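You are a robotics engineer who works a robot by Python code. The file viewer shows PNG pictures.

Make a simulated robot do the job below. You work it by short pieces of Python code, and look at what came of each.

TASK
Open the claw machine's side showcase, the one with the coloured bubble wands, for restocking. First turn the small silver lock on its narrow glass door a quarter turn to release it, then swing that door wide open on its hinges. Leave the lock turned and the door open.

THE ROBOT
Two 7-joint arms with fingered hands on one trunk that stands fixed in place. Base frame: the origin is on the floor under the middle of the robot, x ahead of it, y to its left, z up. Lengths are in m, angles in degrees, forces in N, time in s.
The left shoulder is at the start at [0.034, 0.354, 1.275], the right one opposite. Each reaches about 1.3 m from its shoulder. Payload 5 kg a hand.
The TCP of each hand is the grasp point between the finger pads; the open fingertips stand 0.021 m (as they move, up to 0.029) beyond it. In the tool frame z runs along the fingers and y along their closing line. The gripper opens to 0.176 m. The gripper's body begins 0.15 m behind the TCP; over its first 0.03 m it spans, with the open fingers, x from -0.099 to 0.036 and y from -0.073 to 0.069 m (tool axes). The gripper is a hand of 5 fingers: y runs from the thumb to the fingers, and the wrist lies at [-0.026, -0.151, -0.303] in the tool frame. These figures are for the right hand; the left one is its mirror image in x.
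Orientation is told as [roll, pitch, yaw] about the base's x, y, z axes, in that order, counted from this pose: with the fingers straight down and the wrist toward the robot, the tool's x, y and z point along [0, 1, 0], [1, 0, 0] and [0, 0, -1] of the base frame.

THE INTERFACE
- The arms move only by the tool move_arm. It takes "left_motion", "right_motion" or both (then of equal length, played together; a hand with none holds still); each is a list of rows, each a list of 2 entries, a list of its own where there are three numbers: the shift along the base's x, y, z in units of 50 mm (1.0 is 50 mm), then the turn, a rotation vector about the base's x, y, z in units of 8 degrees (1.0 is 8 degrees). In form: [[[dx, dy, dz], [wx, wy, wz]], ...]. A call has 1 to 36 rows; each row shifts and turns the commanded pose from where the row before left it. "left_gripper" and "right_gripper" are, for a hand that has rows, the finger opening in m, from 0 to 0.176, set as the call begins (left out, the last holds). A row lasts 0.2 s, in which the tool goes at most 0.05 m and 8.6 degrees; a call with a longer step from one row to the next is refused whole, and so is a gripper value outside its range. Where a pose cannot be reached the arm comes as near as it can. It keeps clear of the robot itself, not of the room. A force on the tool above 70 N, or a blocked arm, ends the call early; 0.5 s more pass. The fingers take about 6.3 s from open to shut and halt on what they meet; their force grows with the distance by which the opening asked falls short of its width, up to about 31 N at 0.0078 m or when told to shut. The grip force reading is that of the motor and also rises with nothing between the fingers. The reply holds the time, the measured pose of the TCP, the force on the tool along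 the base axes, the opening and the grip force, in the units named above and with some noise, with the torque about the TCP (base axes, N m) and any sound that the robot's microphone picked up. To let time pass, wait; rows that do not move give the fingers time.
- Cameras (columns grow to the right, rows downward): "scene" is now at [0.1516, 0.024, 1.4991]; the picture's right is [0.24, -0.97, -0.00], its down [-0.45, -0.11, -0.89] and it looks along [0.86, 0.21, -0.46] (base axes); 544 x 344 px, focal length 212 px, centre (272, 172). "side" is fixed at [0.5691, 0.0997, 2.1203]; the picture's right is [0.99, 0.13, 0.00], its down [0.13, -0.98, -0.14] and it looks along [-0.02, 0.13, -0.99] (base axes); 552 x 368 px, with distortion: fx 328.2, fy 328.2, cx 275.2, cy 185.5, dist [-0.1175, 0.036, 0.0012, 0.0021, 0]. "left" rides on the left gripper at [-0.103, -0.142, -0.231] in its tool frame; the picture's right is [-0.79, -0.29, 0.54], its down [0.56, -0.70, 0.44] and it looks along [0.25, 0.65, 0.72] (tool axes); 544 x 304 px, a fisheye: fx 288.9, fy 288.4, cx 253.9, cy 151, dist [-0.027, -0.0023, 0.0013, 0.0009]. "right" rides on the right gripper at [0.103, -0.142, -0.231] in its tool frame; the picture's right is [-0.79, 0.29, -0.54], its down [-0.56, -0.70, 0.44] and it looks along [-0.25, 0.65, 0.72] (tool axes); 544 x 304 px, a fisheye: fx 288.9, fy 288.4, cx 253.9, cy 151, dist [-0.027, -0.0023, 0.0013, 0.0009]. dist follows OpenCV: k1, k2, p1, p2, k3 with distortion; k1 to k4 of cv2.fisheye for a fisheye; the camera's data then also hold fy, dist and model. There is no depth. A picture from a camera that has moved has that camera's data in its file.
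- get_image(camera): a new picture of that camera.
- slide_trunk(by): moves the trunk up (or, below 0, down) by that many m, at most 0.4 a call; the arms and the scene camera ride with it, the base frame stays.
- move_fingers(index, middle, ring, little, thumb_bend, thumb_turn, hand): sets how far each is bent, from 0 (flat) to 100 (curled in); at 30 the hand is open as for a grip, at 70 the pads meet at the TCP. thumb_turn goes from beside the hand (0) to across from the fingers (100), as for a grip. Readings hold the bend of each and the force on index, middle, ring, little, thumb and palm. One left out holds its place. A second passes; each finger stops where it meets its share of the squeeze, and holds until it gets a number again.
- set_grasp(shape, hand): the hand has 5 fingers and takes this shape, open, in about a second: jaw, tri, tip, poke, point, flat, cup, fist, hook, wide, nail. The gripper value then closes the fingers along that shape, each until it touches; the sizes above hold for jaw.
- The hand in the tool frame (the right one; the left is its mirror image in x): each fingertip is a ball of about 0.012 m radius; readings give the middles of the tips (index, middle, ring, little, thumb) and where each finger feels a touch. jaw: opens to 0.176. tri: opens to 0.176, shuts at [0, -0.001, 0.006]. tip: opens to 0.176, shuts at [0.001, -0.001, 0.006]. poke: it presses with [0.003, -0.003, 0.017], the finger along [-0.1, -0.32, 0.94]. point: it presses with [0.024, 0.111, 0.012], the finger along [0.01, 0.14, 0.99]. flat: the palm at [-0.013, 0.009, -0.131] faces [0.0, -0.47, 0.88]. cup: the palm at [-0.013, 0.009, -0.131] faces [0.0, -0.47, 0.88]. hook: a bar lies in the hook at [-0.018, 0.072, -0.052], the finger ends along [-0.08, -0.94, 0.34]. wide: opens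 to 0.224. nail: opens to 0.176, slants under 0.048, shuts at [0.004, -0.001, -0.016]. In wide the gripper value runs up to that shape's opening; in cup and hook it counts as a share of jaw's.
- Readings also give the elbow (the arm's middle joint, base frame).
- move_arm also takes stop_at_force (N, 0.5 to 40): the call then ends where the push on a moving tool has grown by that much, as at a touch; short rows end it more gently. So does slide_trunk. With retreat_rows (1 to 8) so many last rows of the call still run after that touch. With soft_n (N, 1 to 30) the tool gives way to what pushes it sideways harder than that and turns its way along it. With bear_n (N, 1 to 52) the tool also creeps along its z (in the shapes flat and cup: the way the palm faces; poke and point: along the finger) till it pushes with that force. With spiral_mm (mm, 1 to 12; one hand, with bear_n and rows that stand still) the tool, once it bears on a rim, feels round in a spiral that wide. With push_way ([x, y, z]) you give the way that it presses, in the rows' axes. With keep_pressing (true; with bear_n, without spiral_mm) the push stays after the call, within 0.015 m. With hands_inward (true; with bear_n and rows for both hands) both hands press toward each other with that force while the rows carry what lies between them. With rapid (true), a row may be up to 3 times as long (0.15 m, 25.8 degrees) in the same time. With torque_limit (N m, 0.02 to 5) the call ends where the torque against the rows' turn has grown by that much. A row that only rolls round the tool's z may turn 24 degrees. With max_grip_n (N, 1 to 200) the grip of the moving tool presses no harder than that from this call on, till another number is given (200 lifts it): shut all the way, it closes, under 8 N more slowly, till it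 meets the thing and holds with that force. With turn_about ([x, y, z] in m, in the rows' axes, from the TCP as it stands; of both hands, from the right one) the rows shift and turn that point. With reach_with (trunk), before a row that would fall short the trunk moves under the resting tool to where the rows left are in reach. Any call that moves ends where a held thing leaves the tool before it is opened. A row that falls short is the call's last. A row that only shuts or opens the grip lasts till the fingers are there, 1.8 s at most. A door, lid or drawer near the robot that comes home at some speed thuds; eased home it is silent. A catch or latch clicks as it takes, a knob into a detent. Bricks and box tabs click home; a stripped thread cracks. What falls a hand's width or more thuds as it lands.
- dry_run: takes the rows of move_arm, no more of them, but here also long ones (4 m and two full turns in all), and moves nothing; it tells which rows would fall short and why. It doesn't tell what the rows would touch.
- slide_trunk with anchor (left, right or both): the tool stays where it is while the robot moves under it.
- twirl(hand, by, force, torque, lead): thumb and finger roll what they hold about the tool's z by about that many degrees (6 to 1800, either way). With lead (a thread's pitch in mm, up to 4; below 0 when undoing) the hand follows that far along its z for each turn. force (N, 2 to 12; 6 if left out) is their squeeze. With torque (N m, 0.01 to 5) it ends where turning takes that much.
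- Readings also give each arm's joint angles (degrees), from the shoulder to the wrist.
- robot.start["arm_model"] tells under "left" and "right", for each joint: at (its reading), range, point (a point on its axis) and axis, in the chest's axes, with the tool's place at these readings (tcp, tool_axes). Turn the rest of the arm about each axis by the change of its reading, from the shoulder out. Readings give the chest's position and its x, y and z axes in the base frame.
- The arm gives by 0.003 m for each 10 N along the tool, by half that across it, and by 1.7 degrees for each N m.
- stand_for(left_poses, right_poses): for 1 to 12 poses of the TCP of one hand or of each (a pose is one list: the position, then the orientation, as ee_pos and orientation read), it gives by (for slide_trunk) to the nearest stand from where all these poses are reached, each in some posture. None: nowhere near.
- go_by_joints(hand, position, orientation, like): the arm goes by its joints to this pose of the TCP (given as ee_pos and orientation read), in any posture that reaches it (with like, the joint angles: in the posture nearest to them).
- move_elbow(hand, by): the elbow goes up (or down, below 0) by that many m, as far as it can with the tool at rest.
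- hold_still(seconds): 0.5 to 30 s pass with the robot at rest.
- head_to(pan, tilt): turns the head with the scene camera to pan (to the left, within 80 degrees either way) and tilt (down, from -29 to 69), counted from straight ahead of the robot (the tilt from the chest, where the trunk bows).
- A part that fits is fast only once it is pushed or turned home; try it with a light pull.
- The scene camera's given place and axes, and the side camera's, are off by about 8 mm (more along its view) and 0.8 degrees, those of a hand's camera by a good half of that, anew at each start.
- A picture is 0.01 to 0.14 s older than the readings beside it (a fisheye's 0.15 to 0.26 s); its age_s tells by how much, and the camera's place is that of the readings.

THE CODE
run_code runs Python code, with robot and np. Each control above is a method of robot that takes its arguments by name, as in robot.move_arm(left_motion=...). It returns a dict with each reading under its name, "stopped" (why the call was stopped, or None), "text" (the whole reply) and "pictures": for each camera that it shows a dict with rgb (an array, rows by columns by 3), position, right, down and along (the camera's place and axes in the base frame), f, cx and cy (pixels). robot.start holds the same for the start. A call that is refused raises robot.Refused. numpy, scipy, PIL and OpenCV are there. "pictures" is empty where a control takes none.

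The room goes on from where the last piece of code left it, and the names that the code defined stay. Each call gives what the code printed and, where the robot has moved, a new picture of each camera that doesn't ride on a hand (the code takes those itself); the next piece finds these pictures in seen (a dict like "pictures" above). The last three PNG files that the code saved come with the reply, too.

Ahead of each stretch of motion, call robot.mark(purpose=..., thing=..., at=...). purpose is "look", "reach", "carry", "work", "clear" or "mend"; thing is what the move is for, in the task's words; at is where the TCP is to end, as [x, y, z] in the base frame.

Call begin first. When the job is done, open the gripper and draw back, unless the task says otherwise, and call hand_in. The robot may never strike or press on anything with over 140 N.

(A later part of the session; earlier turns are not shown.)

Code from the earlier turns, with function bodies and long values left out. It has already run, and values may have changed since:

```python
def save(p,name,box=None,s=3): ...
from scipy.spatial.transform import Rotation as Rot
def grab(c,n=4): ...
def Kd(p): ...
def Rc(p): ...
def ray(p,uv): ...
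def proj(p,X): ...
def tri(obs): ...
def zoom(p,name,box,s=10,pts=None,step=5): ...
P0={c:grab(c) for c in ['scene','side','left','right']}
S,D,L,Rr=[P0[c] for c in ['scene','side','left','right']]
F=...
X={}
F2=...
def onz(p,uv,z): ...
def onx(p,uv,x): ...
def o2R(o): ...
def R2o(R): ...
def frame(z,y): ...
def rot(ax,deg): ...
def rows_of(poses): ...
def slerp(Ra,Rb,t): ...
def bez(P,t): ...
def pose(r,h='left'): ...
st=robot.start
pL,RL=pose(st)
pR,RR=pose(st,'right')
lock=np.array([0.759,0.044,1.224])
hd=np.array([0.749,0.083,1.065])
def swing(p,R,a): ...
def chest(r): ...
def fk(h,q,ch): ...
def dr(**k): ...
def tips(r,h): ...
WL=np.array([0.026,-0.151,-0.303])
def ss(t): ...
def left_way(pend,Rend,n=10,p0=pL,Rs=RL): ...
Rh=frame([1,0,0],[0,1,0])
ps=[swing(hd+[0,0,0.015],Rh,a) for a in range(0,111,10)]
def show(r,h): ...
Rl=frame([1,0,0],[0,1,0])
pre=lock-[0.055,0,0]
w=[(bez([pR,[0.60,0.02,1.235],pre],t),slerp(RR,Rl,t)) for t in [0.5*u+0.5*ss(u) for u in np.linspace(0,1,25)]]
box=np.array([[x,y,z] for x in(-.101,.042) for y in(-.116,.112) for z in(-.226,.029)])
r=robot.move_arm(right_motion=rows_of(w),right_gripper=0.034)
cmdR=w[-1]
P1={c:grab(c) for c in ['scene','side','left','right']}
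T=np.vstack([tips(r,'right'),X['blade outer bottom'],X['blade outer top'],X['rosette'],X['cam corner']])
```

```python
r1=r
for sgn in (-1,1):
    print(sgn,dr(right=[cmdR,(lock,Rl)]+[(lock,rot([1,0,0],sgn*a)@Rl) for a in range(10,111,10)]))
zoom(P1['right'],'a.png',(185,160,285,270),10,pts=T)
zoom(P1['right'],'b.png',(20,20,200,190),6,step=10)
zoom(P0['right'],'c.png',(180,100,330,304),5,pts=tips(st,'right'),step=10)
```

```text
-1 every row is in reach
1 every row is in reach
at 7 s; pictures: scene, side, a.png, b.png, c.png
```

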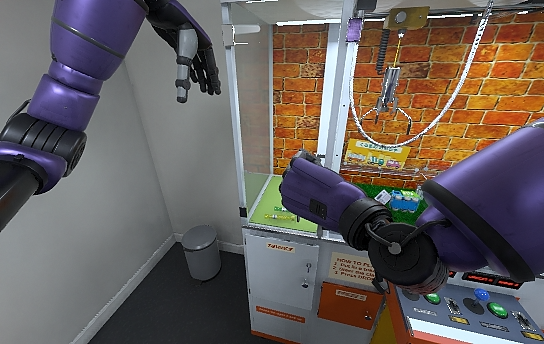

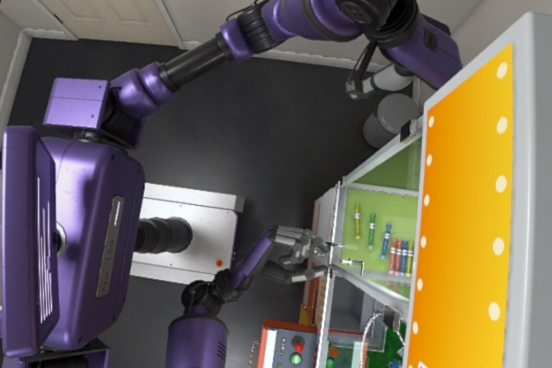

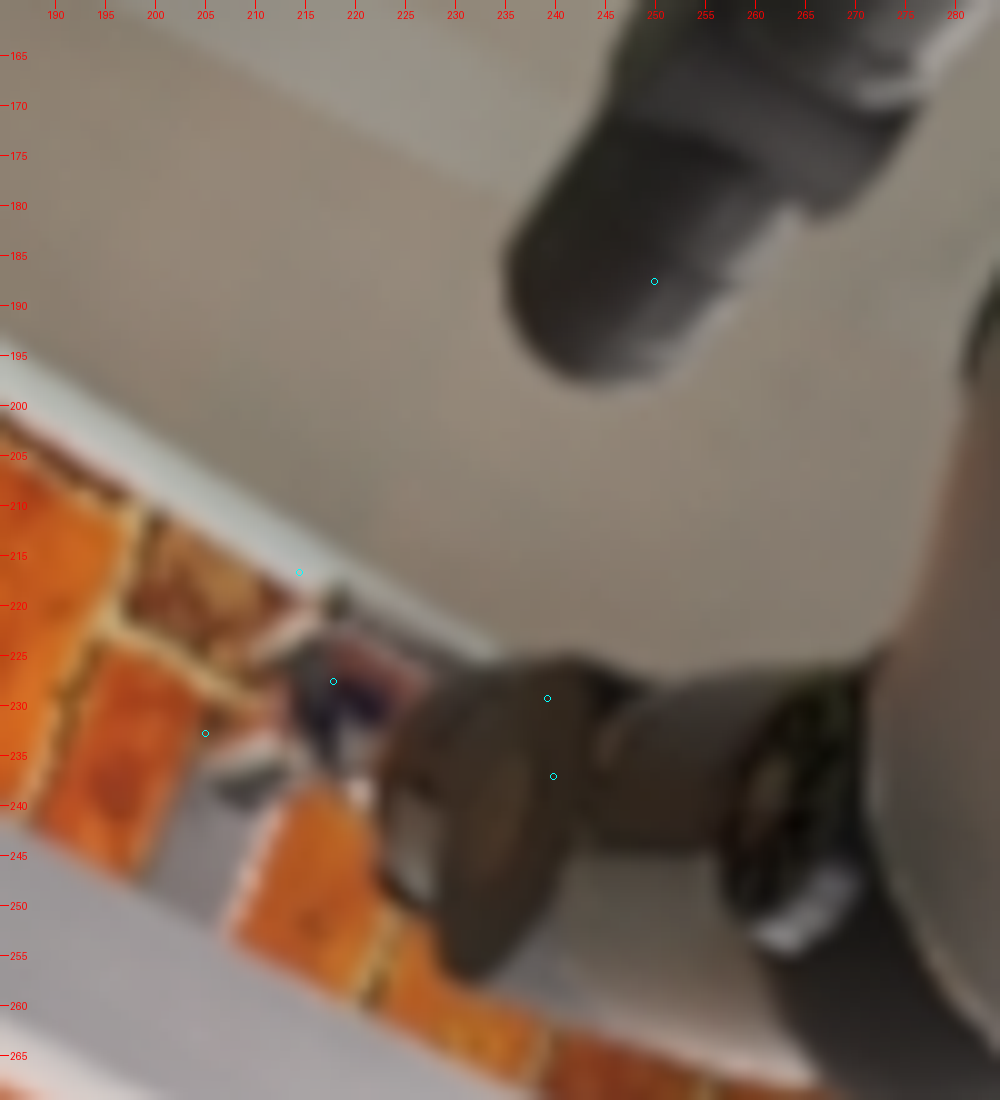

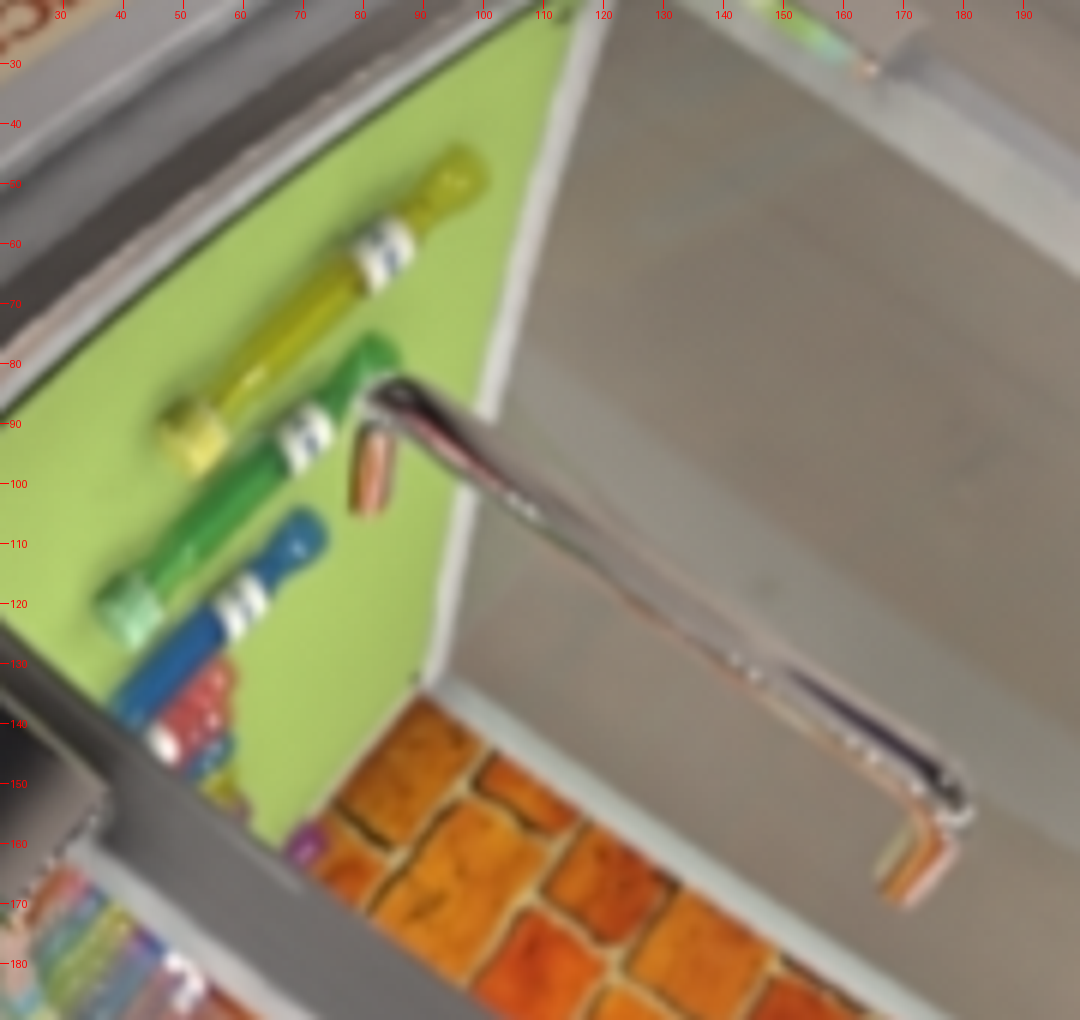

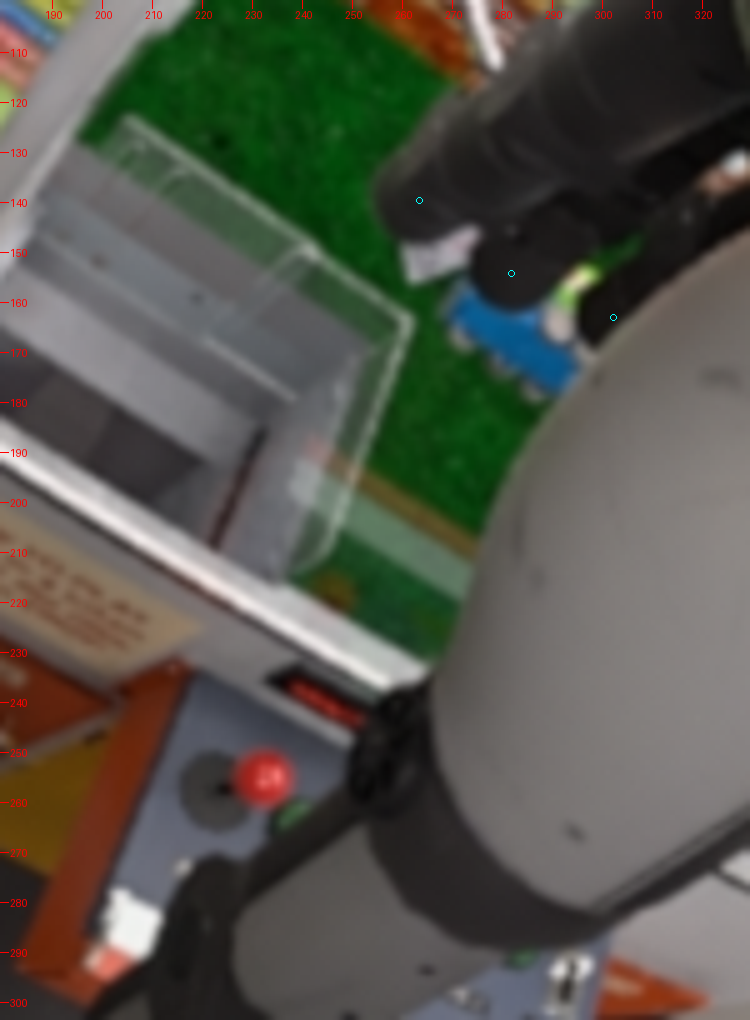

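```python
from scipy.optimize import least_squares
R1,L1,D1=P1['right'],P1['left'],P1['side']
camid={id(S):0,id(D):1,id(L):2,id(Rr):3,id(R1):3,id(L1):2,id(D1):1}
G={**{k:list(v) for k,v in F.items()},**{k:list(v) for k,v in F2.items()}}
G['cam corner'].append((R1,(208,235.5))); G['blade outer bottom'].append((R1,(217.5,219.5))); G['rosette'].append((R1,(221,230)))
G['yellow cap'].append((R1,(51.5,92)));G['green cap'].append((R1,(41,121)));G['handle top foot'].append((R1,(169,167)));G['screw'].append((R1,(113,22)))
G['handle bottom'].append((R1,(82,84)));G['handle top'].append((R1,(179,155)))
G['handle low foot']=[(R1,(81,103.5)),(L,(486,183)),(Rr,(135.5,141))]
G['yellow label']=[(S,(274,216)),(L,(431,196.5)),(R1,(83.5,61.5)),(Rr,(113,114)),(D,(357,215.5))]
G['green label']=[(S,(283.3,209)),(L,(428,173.5)),(R1,(70.5,92)),(Rr,(131.5,105.8)),(D,(371.5,225.7))]
G['blue label']=[(S,(291.7,202.5)),(L,(424,151)),(R1,(59.5,120.5)),(Rr,(149.5,99.5)),(D,(386.5,235.7))]
t0R,t0L,t1R=tips(st,'right'),tips(st,'left'),tips(r1,'right')
known=[(t1R[0],R1,(246,187)),(t0R[0],Rr,(263,139)),(t0R[1],Rr,(282,153)),(t1R[0],D1,(325,247.5)),(t1R[4],D1,(322.3,269.5)),(t1R[0],L1,(533.3,160.8)),
(t0R[0],S,(371.5,126)),(t0R[1],S,(386.5,127)),(t0R[4],S,(406,163)),(t0L[4],S,(181.5,97.3)),(t0L[0],S,(217,90.5)),(t0L[1],S,(210.5,90.8))]
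def adj(p,c):
    q=dict(p);R=Rc(p);q['position']=p['position']+R@c[:3];R=R@Rot.from_rotvec(c[3:]).as_matrix();q['right'],q['down'],q['along']=R.T;return q
keys=list(G)
def res(v):
    C=v[:24].reshape(4,6);Y=v[24:].reshape(-1,3);e=[]
    for k,y in zip(keys,Y):
        for p,uv in G[k]: e+=list((proj(adj(p,C[camid[id(p)]]),y)[0]-uv)/(1.5 if k in('handle top','handle bottom') else .7))
    for y,p,uv in known: e+=list((proj(adj(p,C[camid[id(p)]]),y)[0]-uv)/1.2)
    sg=np.array([[.005]*3+[.008]*3]*2+[[.003]*3+[.005]*3]*2)
    return np.r_[e,(C/sg).ravel()]
sol=least_squares(res,np.r_[np.zeros(24),np.ravel([tri(G[k])[0] for k in keys])],loss='soft_l1',x_scale=.01)
C=sol.x[:24].reshape(4,6);Y=dict(zip(keys,sol.x[24:].reshape(-1,3)))
print(C,np.sqrt(np.mean(sol.fun**2)))
for k in keys: print(k,Y[k])
print(sol.fun[-48:-24].reshape(-1,2).round(1).tolist())
```

```text
[[-0.0027  0.     -0.0018  0.0062 -0.002  -0.    ]
 [ 0.0011  0.0022 -0.      0.0009 -0.0022 -0.003 ]
 [ 0.0053 -0.0005 -0.0005  0.0012  0.0023  0.001 ]
 [ 0.0004 -0.0004  0.0045 -0.0028  0.0043 -0.    ]] 0.5832448030522557
cam corner [0.812  0.0434 1.229 ]
blade outer bottom [0.7546 0.0425 1.2139]
blade outer top [0.7541 0.0417 1.2434]
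rosette [0.7753 0.0427 1.2298]
handle bottom [0.7446 0.0819 0.9976]
handle top [0.7485 0.0813 1.1407]
handle top foot [0.7794 0.0802 1.1395]
yellow cap [0.8693 0.1153 0.9106]
green cap [0.9202 0.0854 0.9106]
blue cap [0.9701 0.0564 0.9122]
top hinge front lower-left [0.7736 0.3162 1.543 ]
top hinge front lower-right [0.7732 0.2875 1.5427]
top hinge front upper-left [0.7733 0.3164 1.5903]
low hinge front upper-left [0.7723 0.3153 0.9988]
low hinge front upper-right [0.7717 0.2864 1.0012]
screw [0.8265 0.2851 0.8989]
rail right end [0.7803 0.0063 0.9093]
rail left end [0.7785 0.3134 0.9059]
handle low foot [0.7779 0.0795 1.0017]
yellow label [0.8581 0.1931 0.9131]
green label [0.9159 0.1641 0.914 ]
blue label [0.9758 0.1342 0.9134]
[[1.9, 0.6], [-0.9, 0.0], [-1.1, 0.6], [0.3, 0.1], [-0.2, -0.3], [-0.1, 2.1], [0.6, 0.4], [0.4, 0.7], [-0.4, -0.0], [0.3, 0.1], [0.5, 0.1], [-0.3, -0.2]]
at 7 s; pictures: none, as the robot has not moved
```

```python
lock=np.array([0.756,0.044,1.231])
w=[(cmdR[0]+(lock-cmdR[0])*np.array([t,min(1,2*t),min(1,2*t)]),Rl) for t in np.linspace(0,1,7)]
robot.mark(purpose='reach',thing='small silver lock',at=lock.tolist())
r=robot.move_arm(right_motion=rows_of(w),stop_at_force=4); show(r,'right'); cmdR=w[-1]
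def look_lock(r):
    P={c:adj(grab(c),C[i]) for i,c in enumerate(['scene','side','left','right'])}
    T=np.vstack([tips(r,'right')[[0,4]],Y['blade outer bottom'],Y['blade outer top'],Y['rosette'],Y['cam corner']])
    zoom(P['right'],'a.png',(170,130,330,280),6,pts=T,step=10)
    zoom(P['left'],'b.png',(470,70,544,170),10,pts=T,step=10)
    zoom(P['side'],'c.png',(310,230,385,295),12,pts=T)
    return P
P2=look_lock(r)
```

```text
stopped: None t 9.7
   right_ee_pos: [0.7553, 0.0419, 1.2312]
   right_orientation: [-89.9, 0.2, 90.1]
   right_ft_force: [0.1, 0.5, 0.4]
   right_ft_torque: [-0.02, 0.02, -0.01]
   right_opening: 0.0385
   right_grasp_force: 0.1
   right_shape: tip
   right_bend: [64.0, 93.0, 95.0, 96.0, 62.0, 100.0]
   right_finger forces: [0.0, 0.0, 0.0, 0.0, 0.0, 0.0]
   right_fingertips: [[0.0082, 0.0268, 0.0075], [-0.0232, -0.0061, -0.0825], [-0.0433, -0.0114, -0.096], [-0.0632, -0.0141, -0.1079], [0.0007, -0.0311, 0.0045]]
   right_joint angles: [130.3, 17.0, -127.4, 130.5, -5.4, -66.4, 43.6]
   right_elbow: [0.4333, -0.4713, 1.55]
   right joints allow a turn about the tool's z of: [180.0, -50.0]
at 10 s; pictures: scene, side, a.png, b.png, c.png
```

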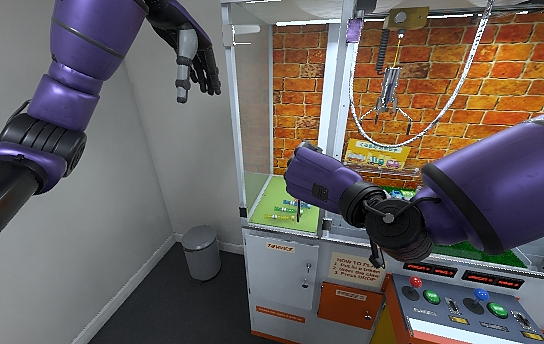

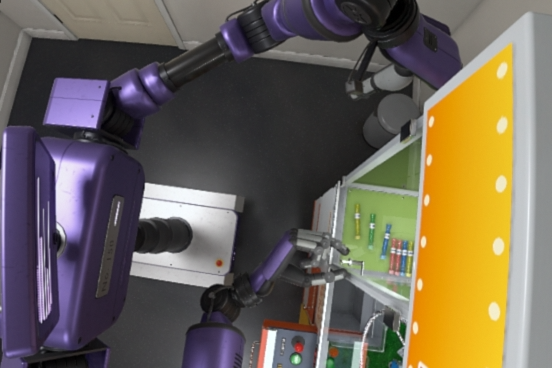

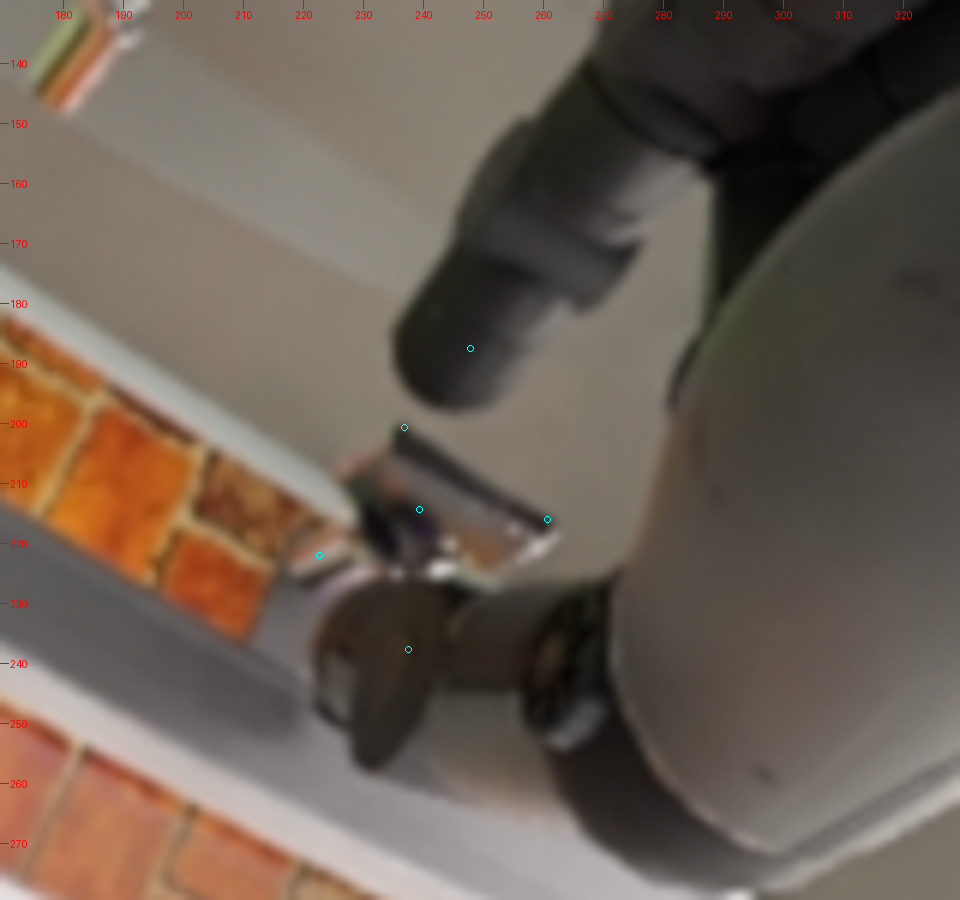

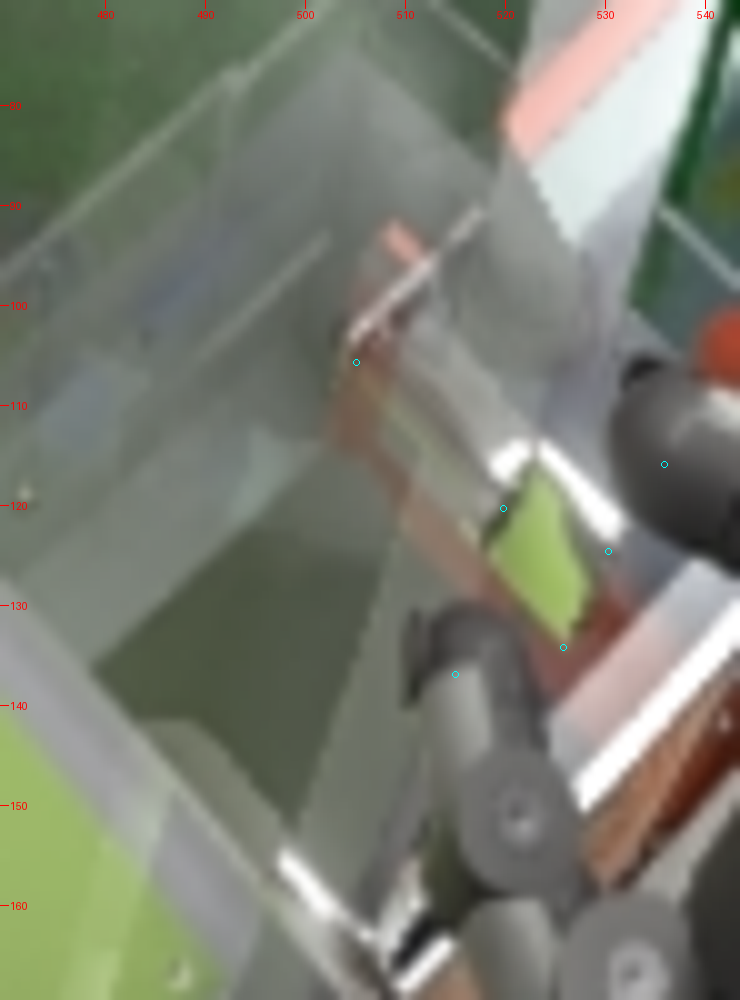

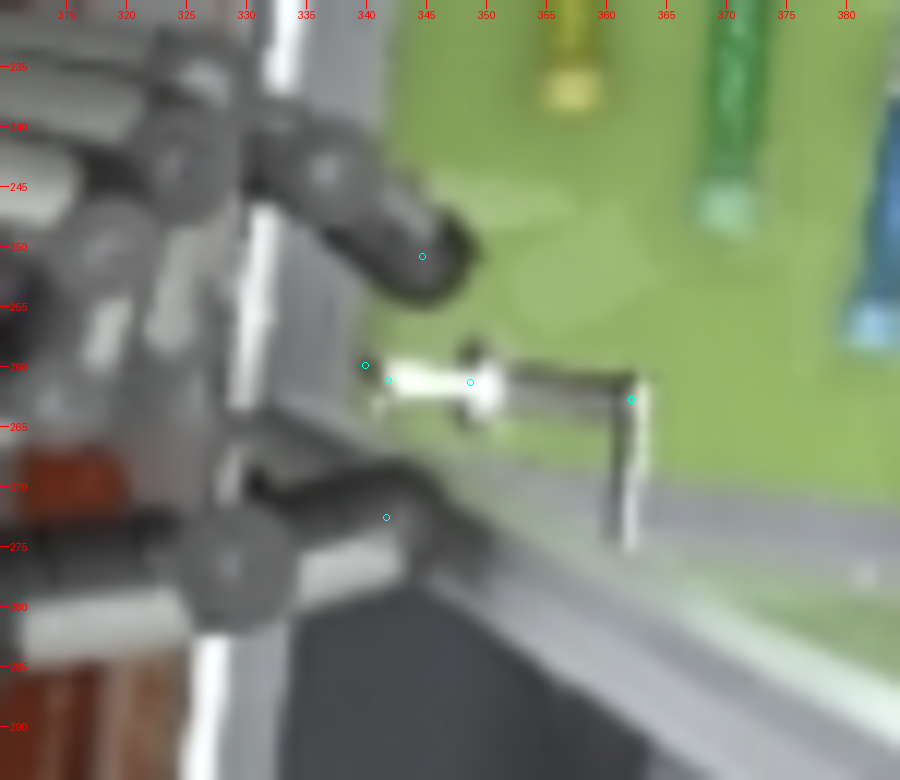

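```python
Z=[[0,0,0],[0,0,0]]
r=robot.move_arm(right_motion=[Z],right_gripper=0.0,max_grip_n=22); show(r,'right')
P3=look_lock(r)
```

```text
stopped: None t 12.8
   right_ee_pos: [0.7571, 0.0368, 1.2293]
   right_orientation: [-89.8, 0.0, 89.7]
   right_ft_force: [-0.7, -17.2, 0.3]
   right_mean force: [-0.05, -6.34, 0.27]
   right_ft_torque: [-0.02, -0.01, -0.04]
   right_opening: 0.0225
   right_grasp_force: 22.2
   right_shape: tip
   right_bend: [69.0, 100.0, 100.0, 100.0, 70.0, 100.0]
   right_finger forces: [1.2, 0.0, 0.0, 0.0, 17.9, 0.0]
   right_fingertips: [[0.0046, 0.0204, 0.0034], [-0.0187, -0.0047, -0.1034], [-0.044, -0.0085, -0.1144], [-0.0639, -0.0101, -0.1242], [0.0003, -0.0055, 0.0039]]
   right_touch: [[0.0054, 0.0098, 0.0027], -, -, -, [0.0, 0.0038, 0.0038]]
   right_joint angles: [130.4, 17.4, -127.7, 130.7, -5.4, -66.6, 43.6]
   right_elbow: [0.4326, -0.4754, 1.5473]
   right joints allow a turn about the tool's z of: [180.0, -50.0]
at 13 s; pictures: scene, side, a.png, b.png, c.png
```

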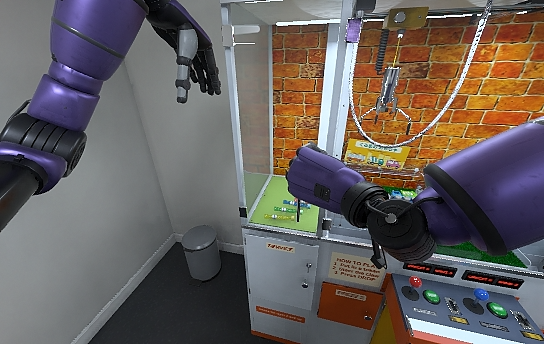

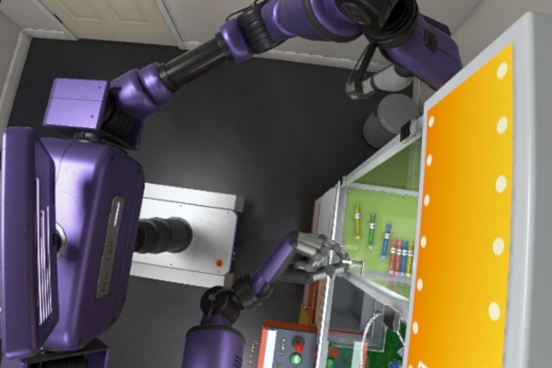

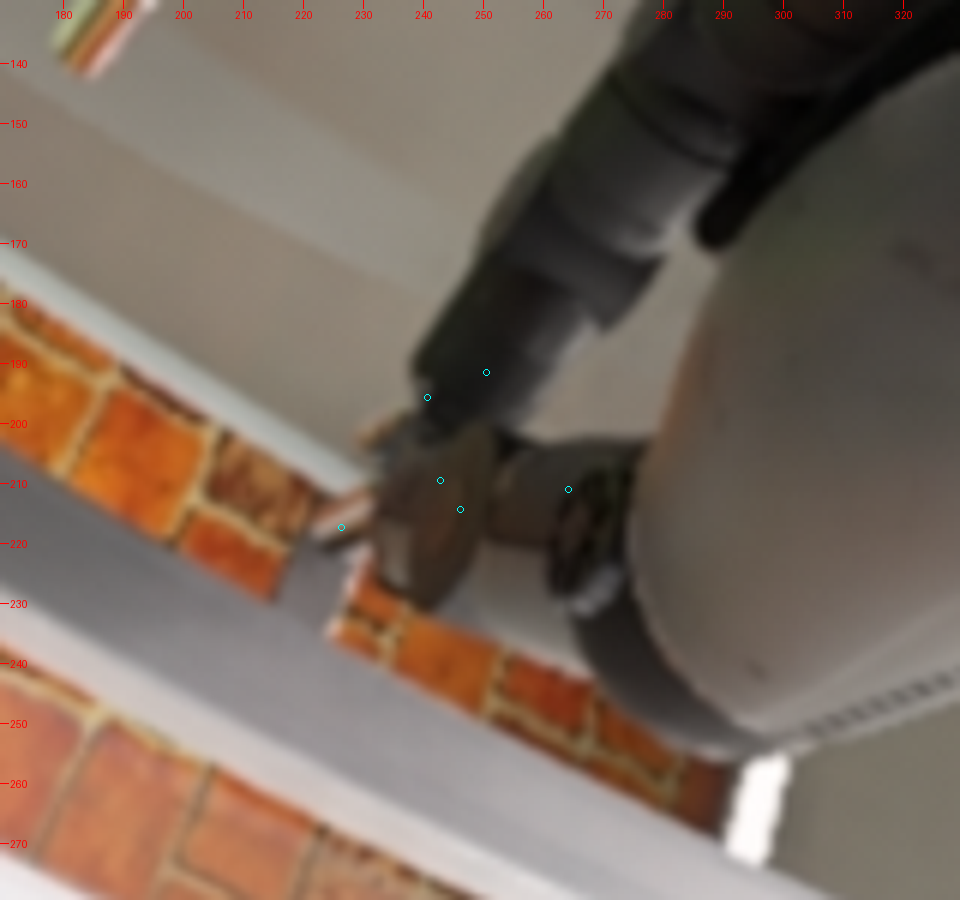

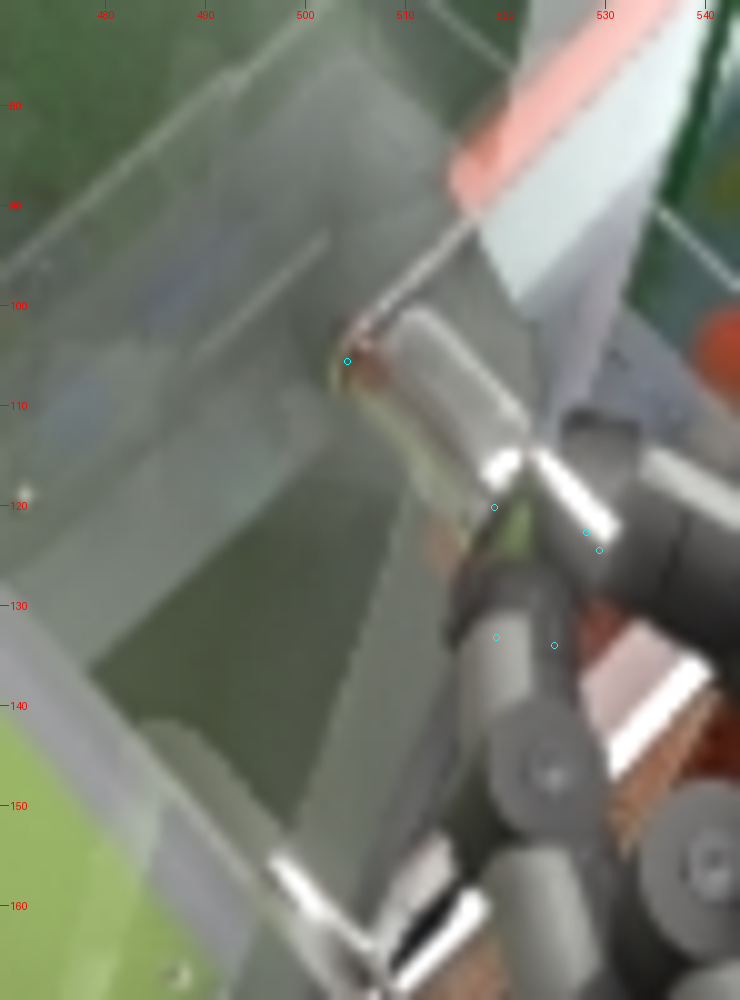

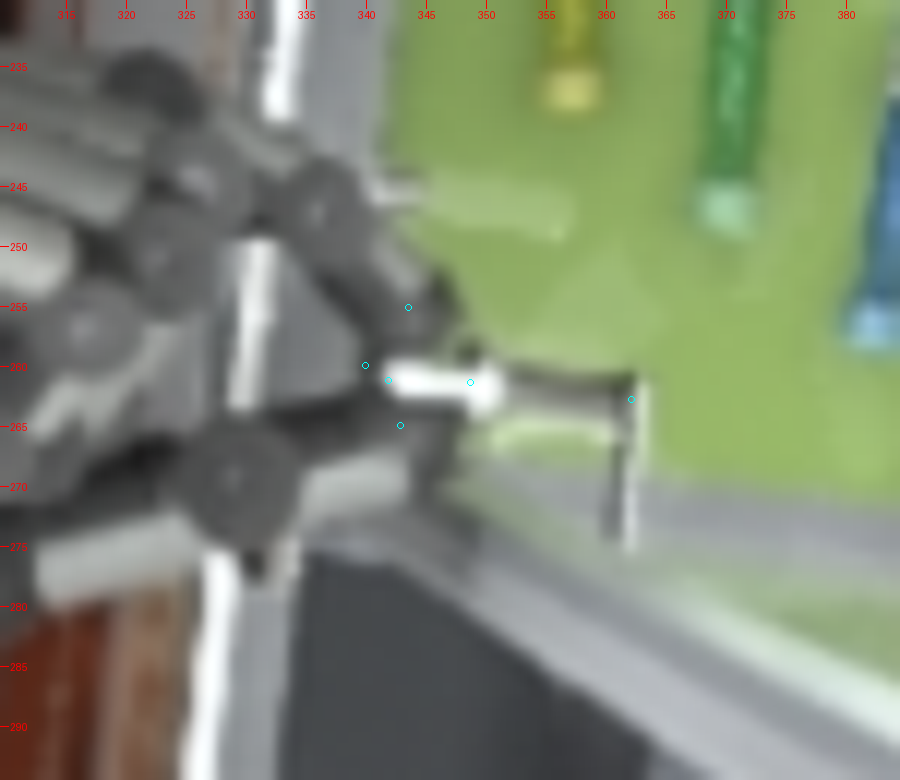

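```python
r=robot.move_arm(right_motion=[Z]*3,soft_n=2); show(r,'right')
```

```text
stopped: None t 13.9
   right_ee_pos: [0.7544, 0.0314, 1.2303]
   right_orientation: [-89.8, 0.2, 89.9]
   right_ft_force: [0.2, -7.6, 0.3]
   right_mean force: [0.16, -9.88, -0.21]
   right_ft_torque: [0.02, 0.03, -0.02]
   right_opening: 0.0177
   right_grasp_force: 21.3
   right_shape: tip
   right_bend: [66.0, 100.0, 100.0, 100.0, 70.0, 100.0]
   right_finger forces: [8.7, 0.0, 0.0, 0.0, 16.4, 0.0]
   right_fingertips: [[0.0017, 0.0246, 0.0044], [-0.0156, -0.0037, -0.1032], [-0.0441, -0.0085, -0.1153], [-0.0639, -0.0101, -0.1242], [0.0, -0.002, 0.0038]]
   right_touch: [[0.0015, 0.014, 0.0039], -, -, -, [0.0, 0.0078, 0.0042]]
   right_joint angles: [130.3, 18.2, -127.8, 131.1, -5.9, -66.2, 43.5]
   right_elbow: [0.4328, -0.485, 1.5475]
   right joints allow a turn about the tool's z of: [180.0, -50.0]
at 14 s; pictures: scene, side
```

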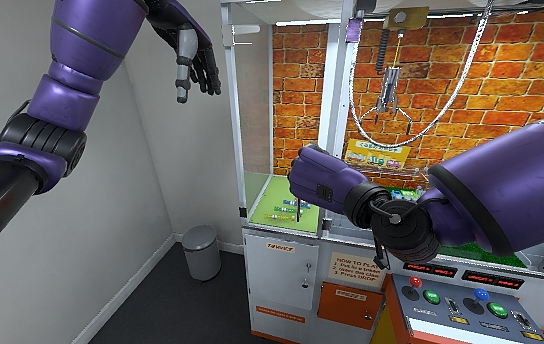

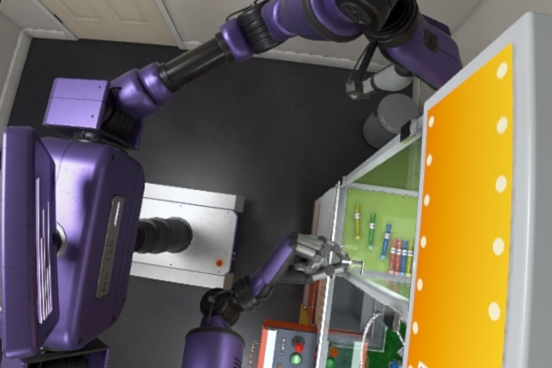

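```python
robot.mark(purpose='work',thing='small silver lock',at=[0.755,0.0425,1.24])
r=robot.move_arm(right_motion=[[[0,0,0],[5/8,0,0]]]*5,turn_about=[0.004,0.011,-0.001],torque_limit=0.25); show(r,'right')
P4=look_lock(r)
```

```text
stopped: None t 15.5
   right_ee_pos: [0.7542, 0.0328, 1.2256]
   right_orientation: [-89.8, -24.9, 89.8]
   right_ft_force: [0.1, -8.7, -0.5]
   right_ft_torque: [-0.02, 0.05, -0.04]
   right_opening: 0.0151
   right_grasp_force: 21.8
   right_shape: tip
   right_bend: [66.0, 100.0, 100.0, 100.0, 70.0, 100.0]
   right_finger forces: [8.9, 0.1, 0.0, 0.0, 17.9, 0.0]
   right_fingertips: [[0.0017, 0.0246, 0.0044], [-0.0156, -0.0037, -0.1032], [-0.0441, -0.0085, -0.1153], [-0.0639, -0.0101, -0.1242], [-0.001, -0.0032, 0.0038]]
   right_touch: [[0.0009, 0.0142, 0.0042], -, -, -, [-0.0001, 0.0086, 0.0041]]
   right_joint angles: [115.2, 21.1, -123.2, 129.8, -23.6, -80.3, 56.9]
   right_elbow: [0.4859, -0.5044, 1.4358]
   right joints allow a turn about the tool's z of: [160.0, -80.0]
at 16 s; pictures: scene, side, a.png, b.png, c.png
```

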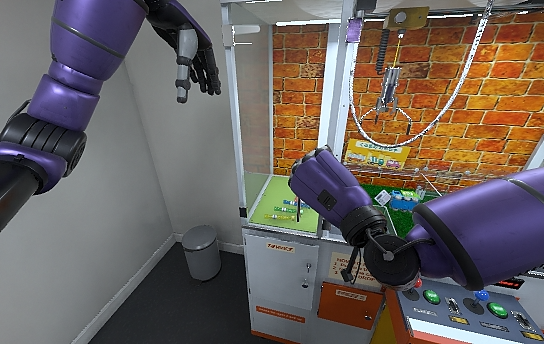

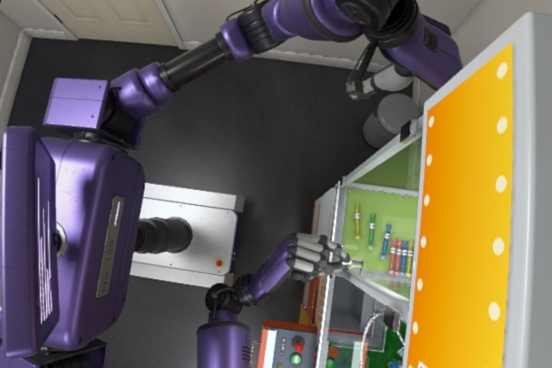

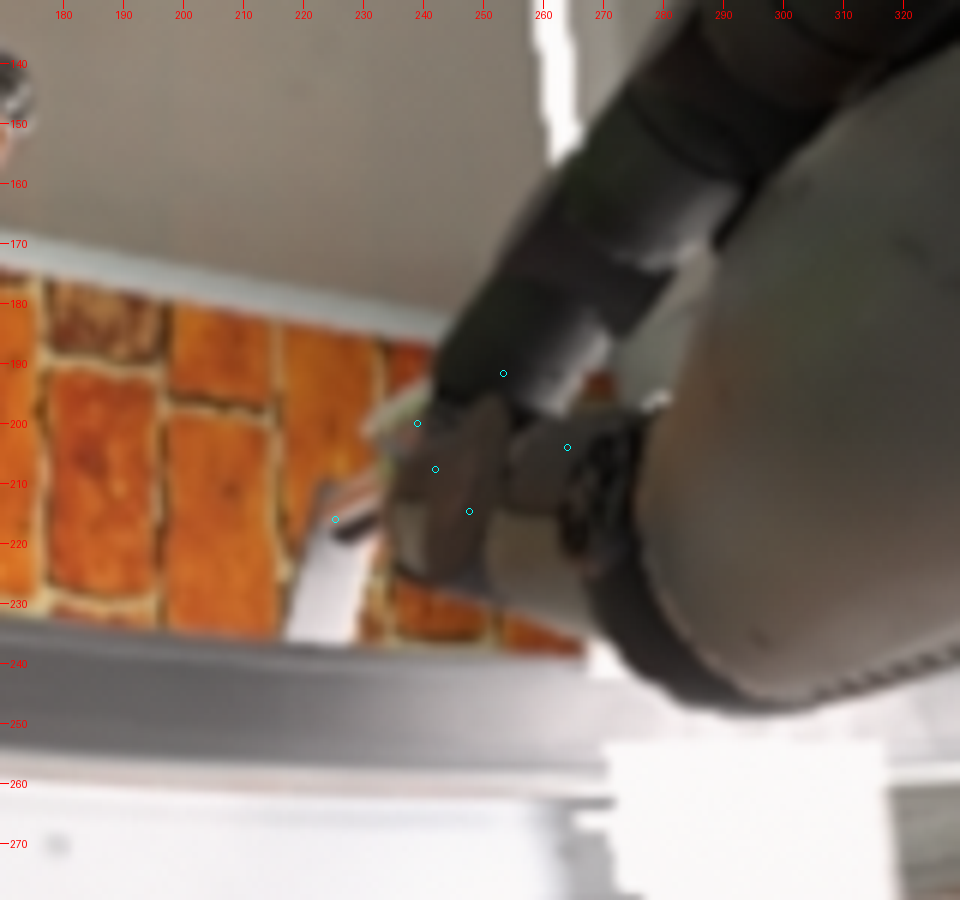

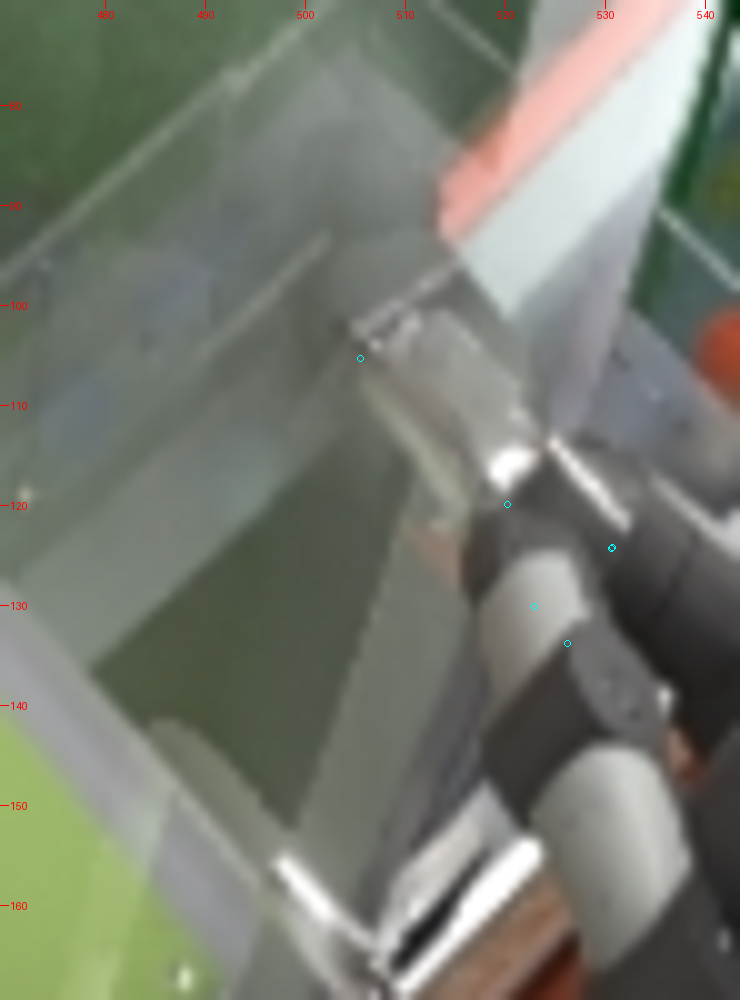

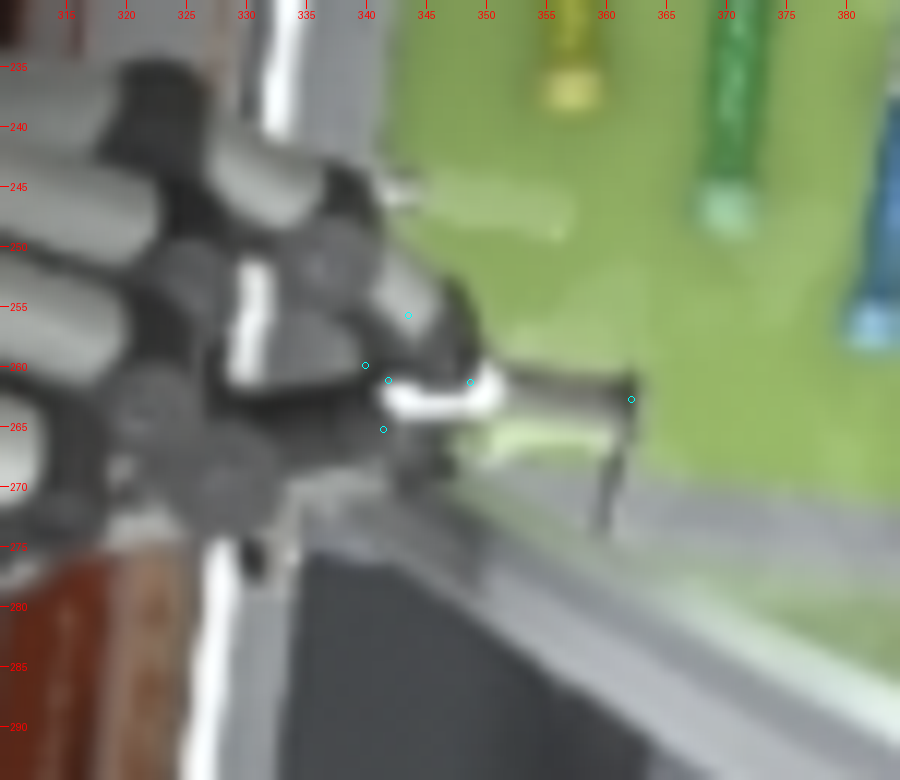

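```python
p,R=pose(r,'right'); ta=(R@np.array([0.0005,0.011,0.004])).tolist()
r=robot.move_arm(right_motion=[[[0,0,0],[5/8,0,0]]]*14,turn_about=ta,torque_limit=0.25); show(r,'right')
P5=look_lock(r)
def camline(a,l=0.04): return [Y['cam corner']+rot([1,0,0],a)@np.array([0,-s,0]) for s in (0,l/2,l)]
zoom(P5['right'],'a.png',(170,150,310,280),7,pts=camline(90),step=10)
zoom(P5['scene'],'c.png',(290,135,345,190),16,pts=camline(90))
```

```text
stopped: None t 18.8
   right_ee_pos: [0.7564, 0.0443, 1.2174]
   right_orientation: [85.9, -85.0, -86.2]
   right_ft_force: [1.0, -2.7, -0.6]
   right_ft_torque: [0.02, -0.06, 0.01]
   right_opening: 0.0159
   right_grasp_force: 22.1
   right_shape: tip
   right_bend: [66.0, 100.0, 100.0, 100.0, 70.0, 100.0]
   right_finger forces: [12.7, 0.1, 0.1, 0.0, 16.3, 0.0]
   right_fingertips: [[0.0016, 0.0249, 0.0045], [-0.0156, -0.0037, -0.1032], [-0.0441, -0.0085, -0.1153], [-0.0639, -0.0101, -0.1242], [-0.0024, -0.0004, 0.0037]]
   right_touch: [[-0.0007, 0.0163, 0.0037], -, -, -, [0.0002, 0.0098, 0.0035]]
   right_joint angles: [68.3, 12.5, -91.7, 112.7, -63.7, -99.4, 85.3]
   right_elbow: [0.4853, -0.4266, 1.0675]
   right joints allow a turn about the tool's z of: [90.0, -190.0]
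at 19 s; pictures: scene, side, b.png, a.png, c.png
```

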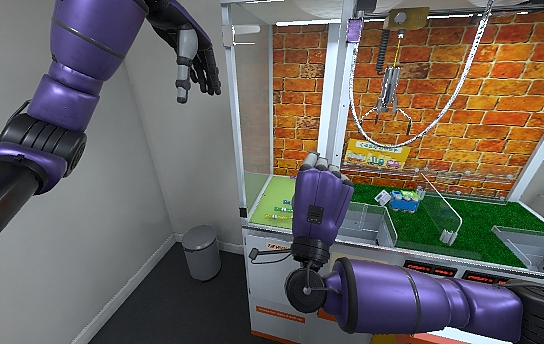

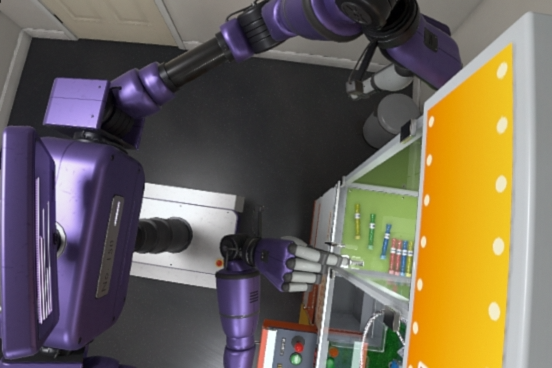

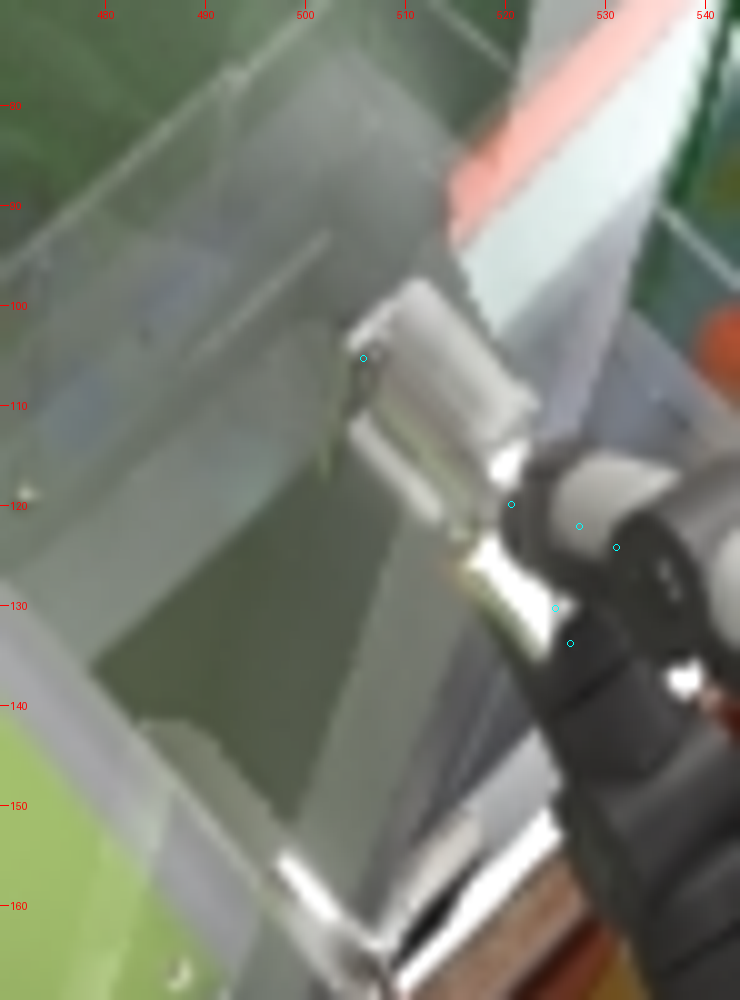

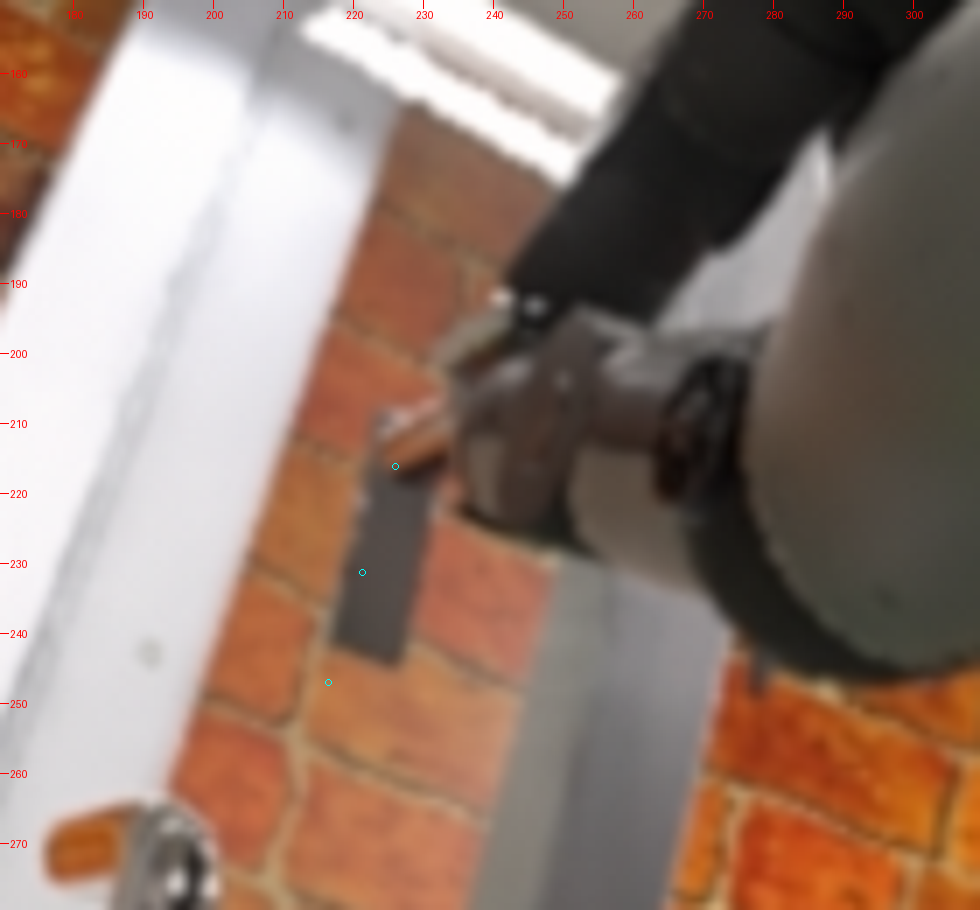

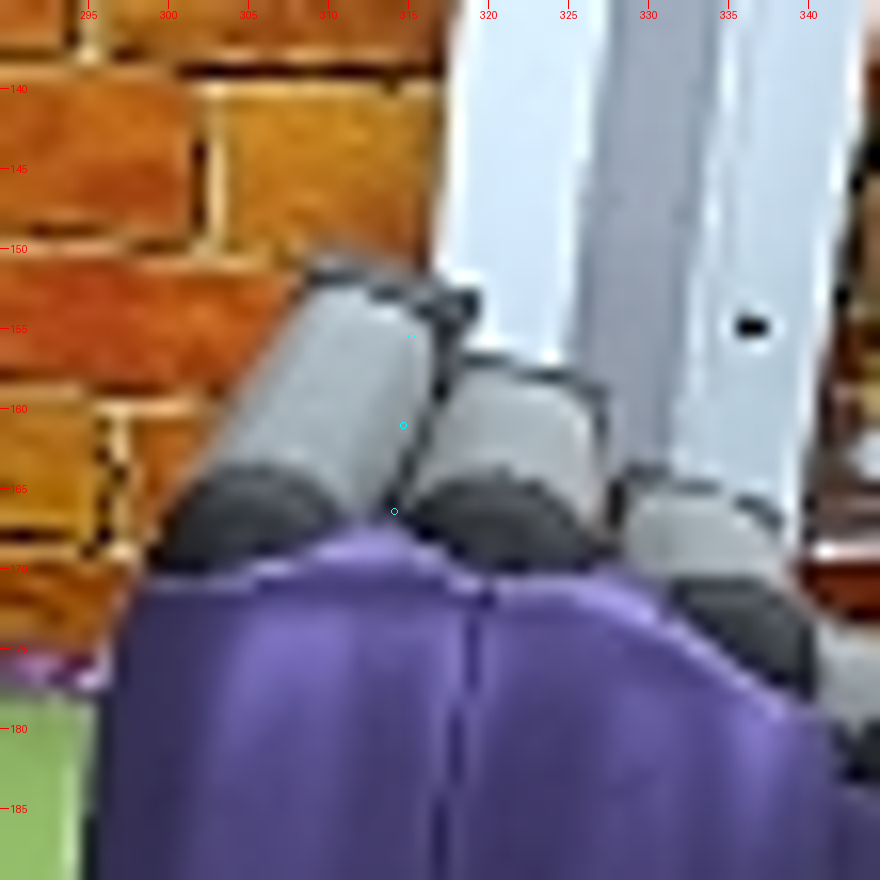

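```python
def ang(p,a,b,x=0.812):
    d=onx(p,b,x)-onx(p,a,x); return np.degrees(np.arctan2(-d[2],-d[1])),np.linalg.norm(d)
pr=P5['right']
print(ang(pr,(222.8,212),(216.8,241.5)),ang(pr,(232,220),(226.8,244.5)))
print('post edge',ang(pr,(249,230),(237,279),0.80))
print('red ball',tri([(S,(415.5,282)),(Rr,(232.5,255))]))
print('panel front-left',tri([(S,(407,328)),(P1['side'],(264,321))]))
zoom(pr,'a.png',(205,200,255,255),18,pts=camline(90)+camline(80))
```

```text
(np.float64(84.14756361614073), np.float64(0.03681810913310621)) (np.float64(85.59994133428083), np.float64(0.03104127057517768))
post edge (np.float64(89.02032199760193), np.float64(0.06010974247469048))
red ball (array([ 0.7147, -0.3297,  0.8388]), [array([-1.4, -0.2]), array([1.1, 0.7])])
panel front-left (array([ 0.5703, -0.2633,  0.8147]), [array([-4. , -1.3]), array([-1. ,  2.4])])
at 19 s; pictures: a.png
```

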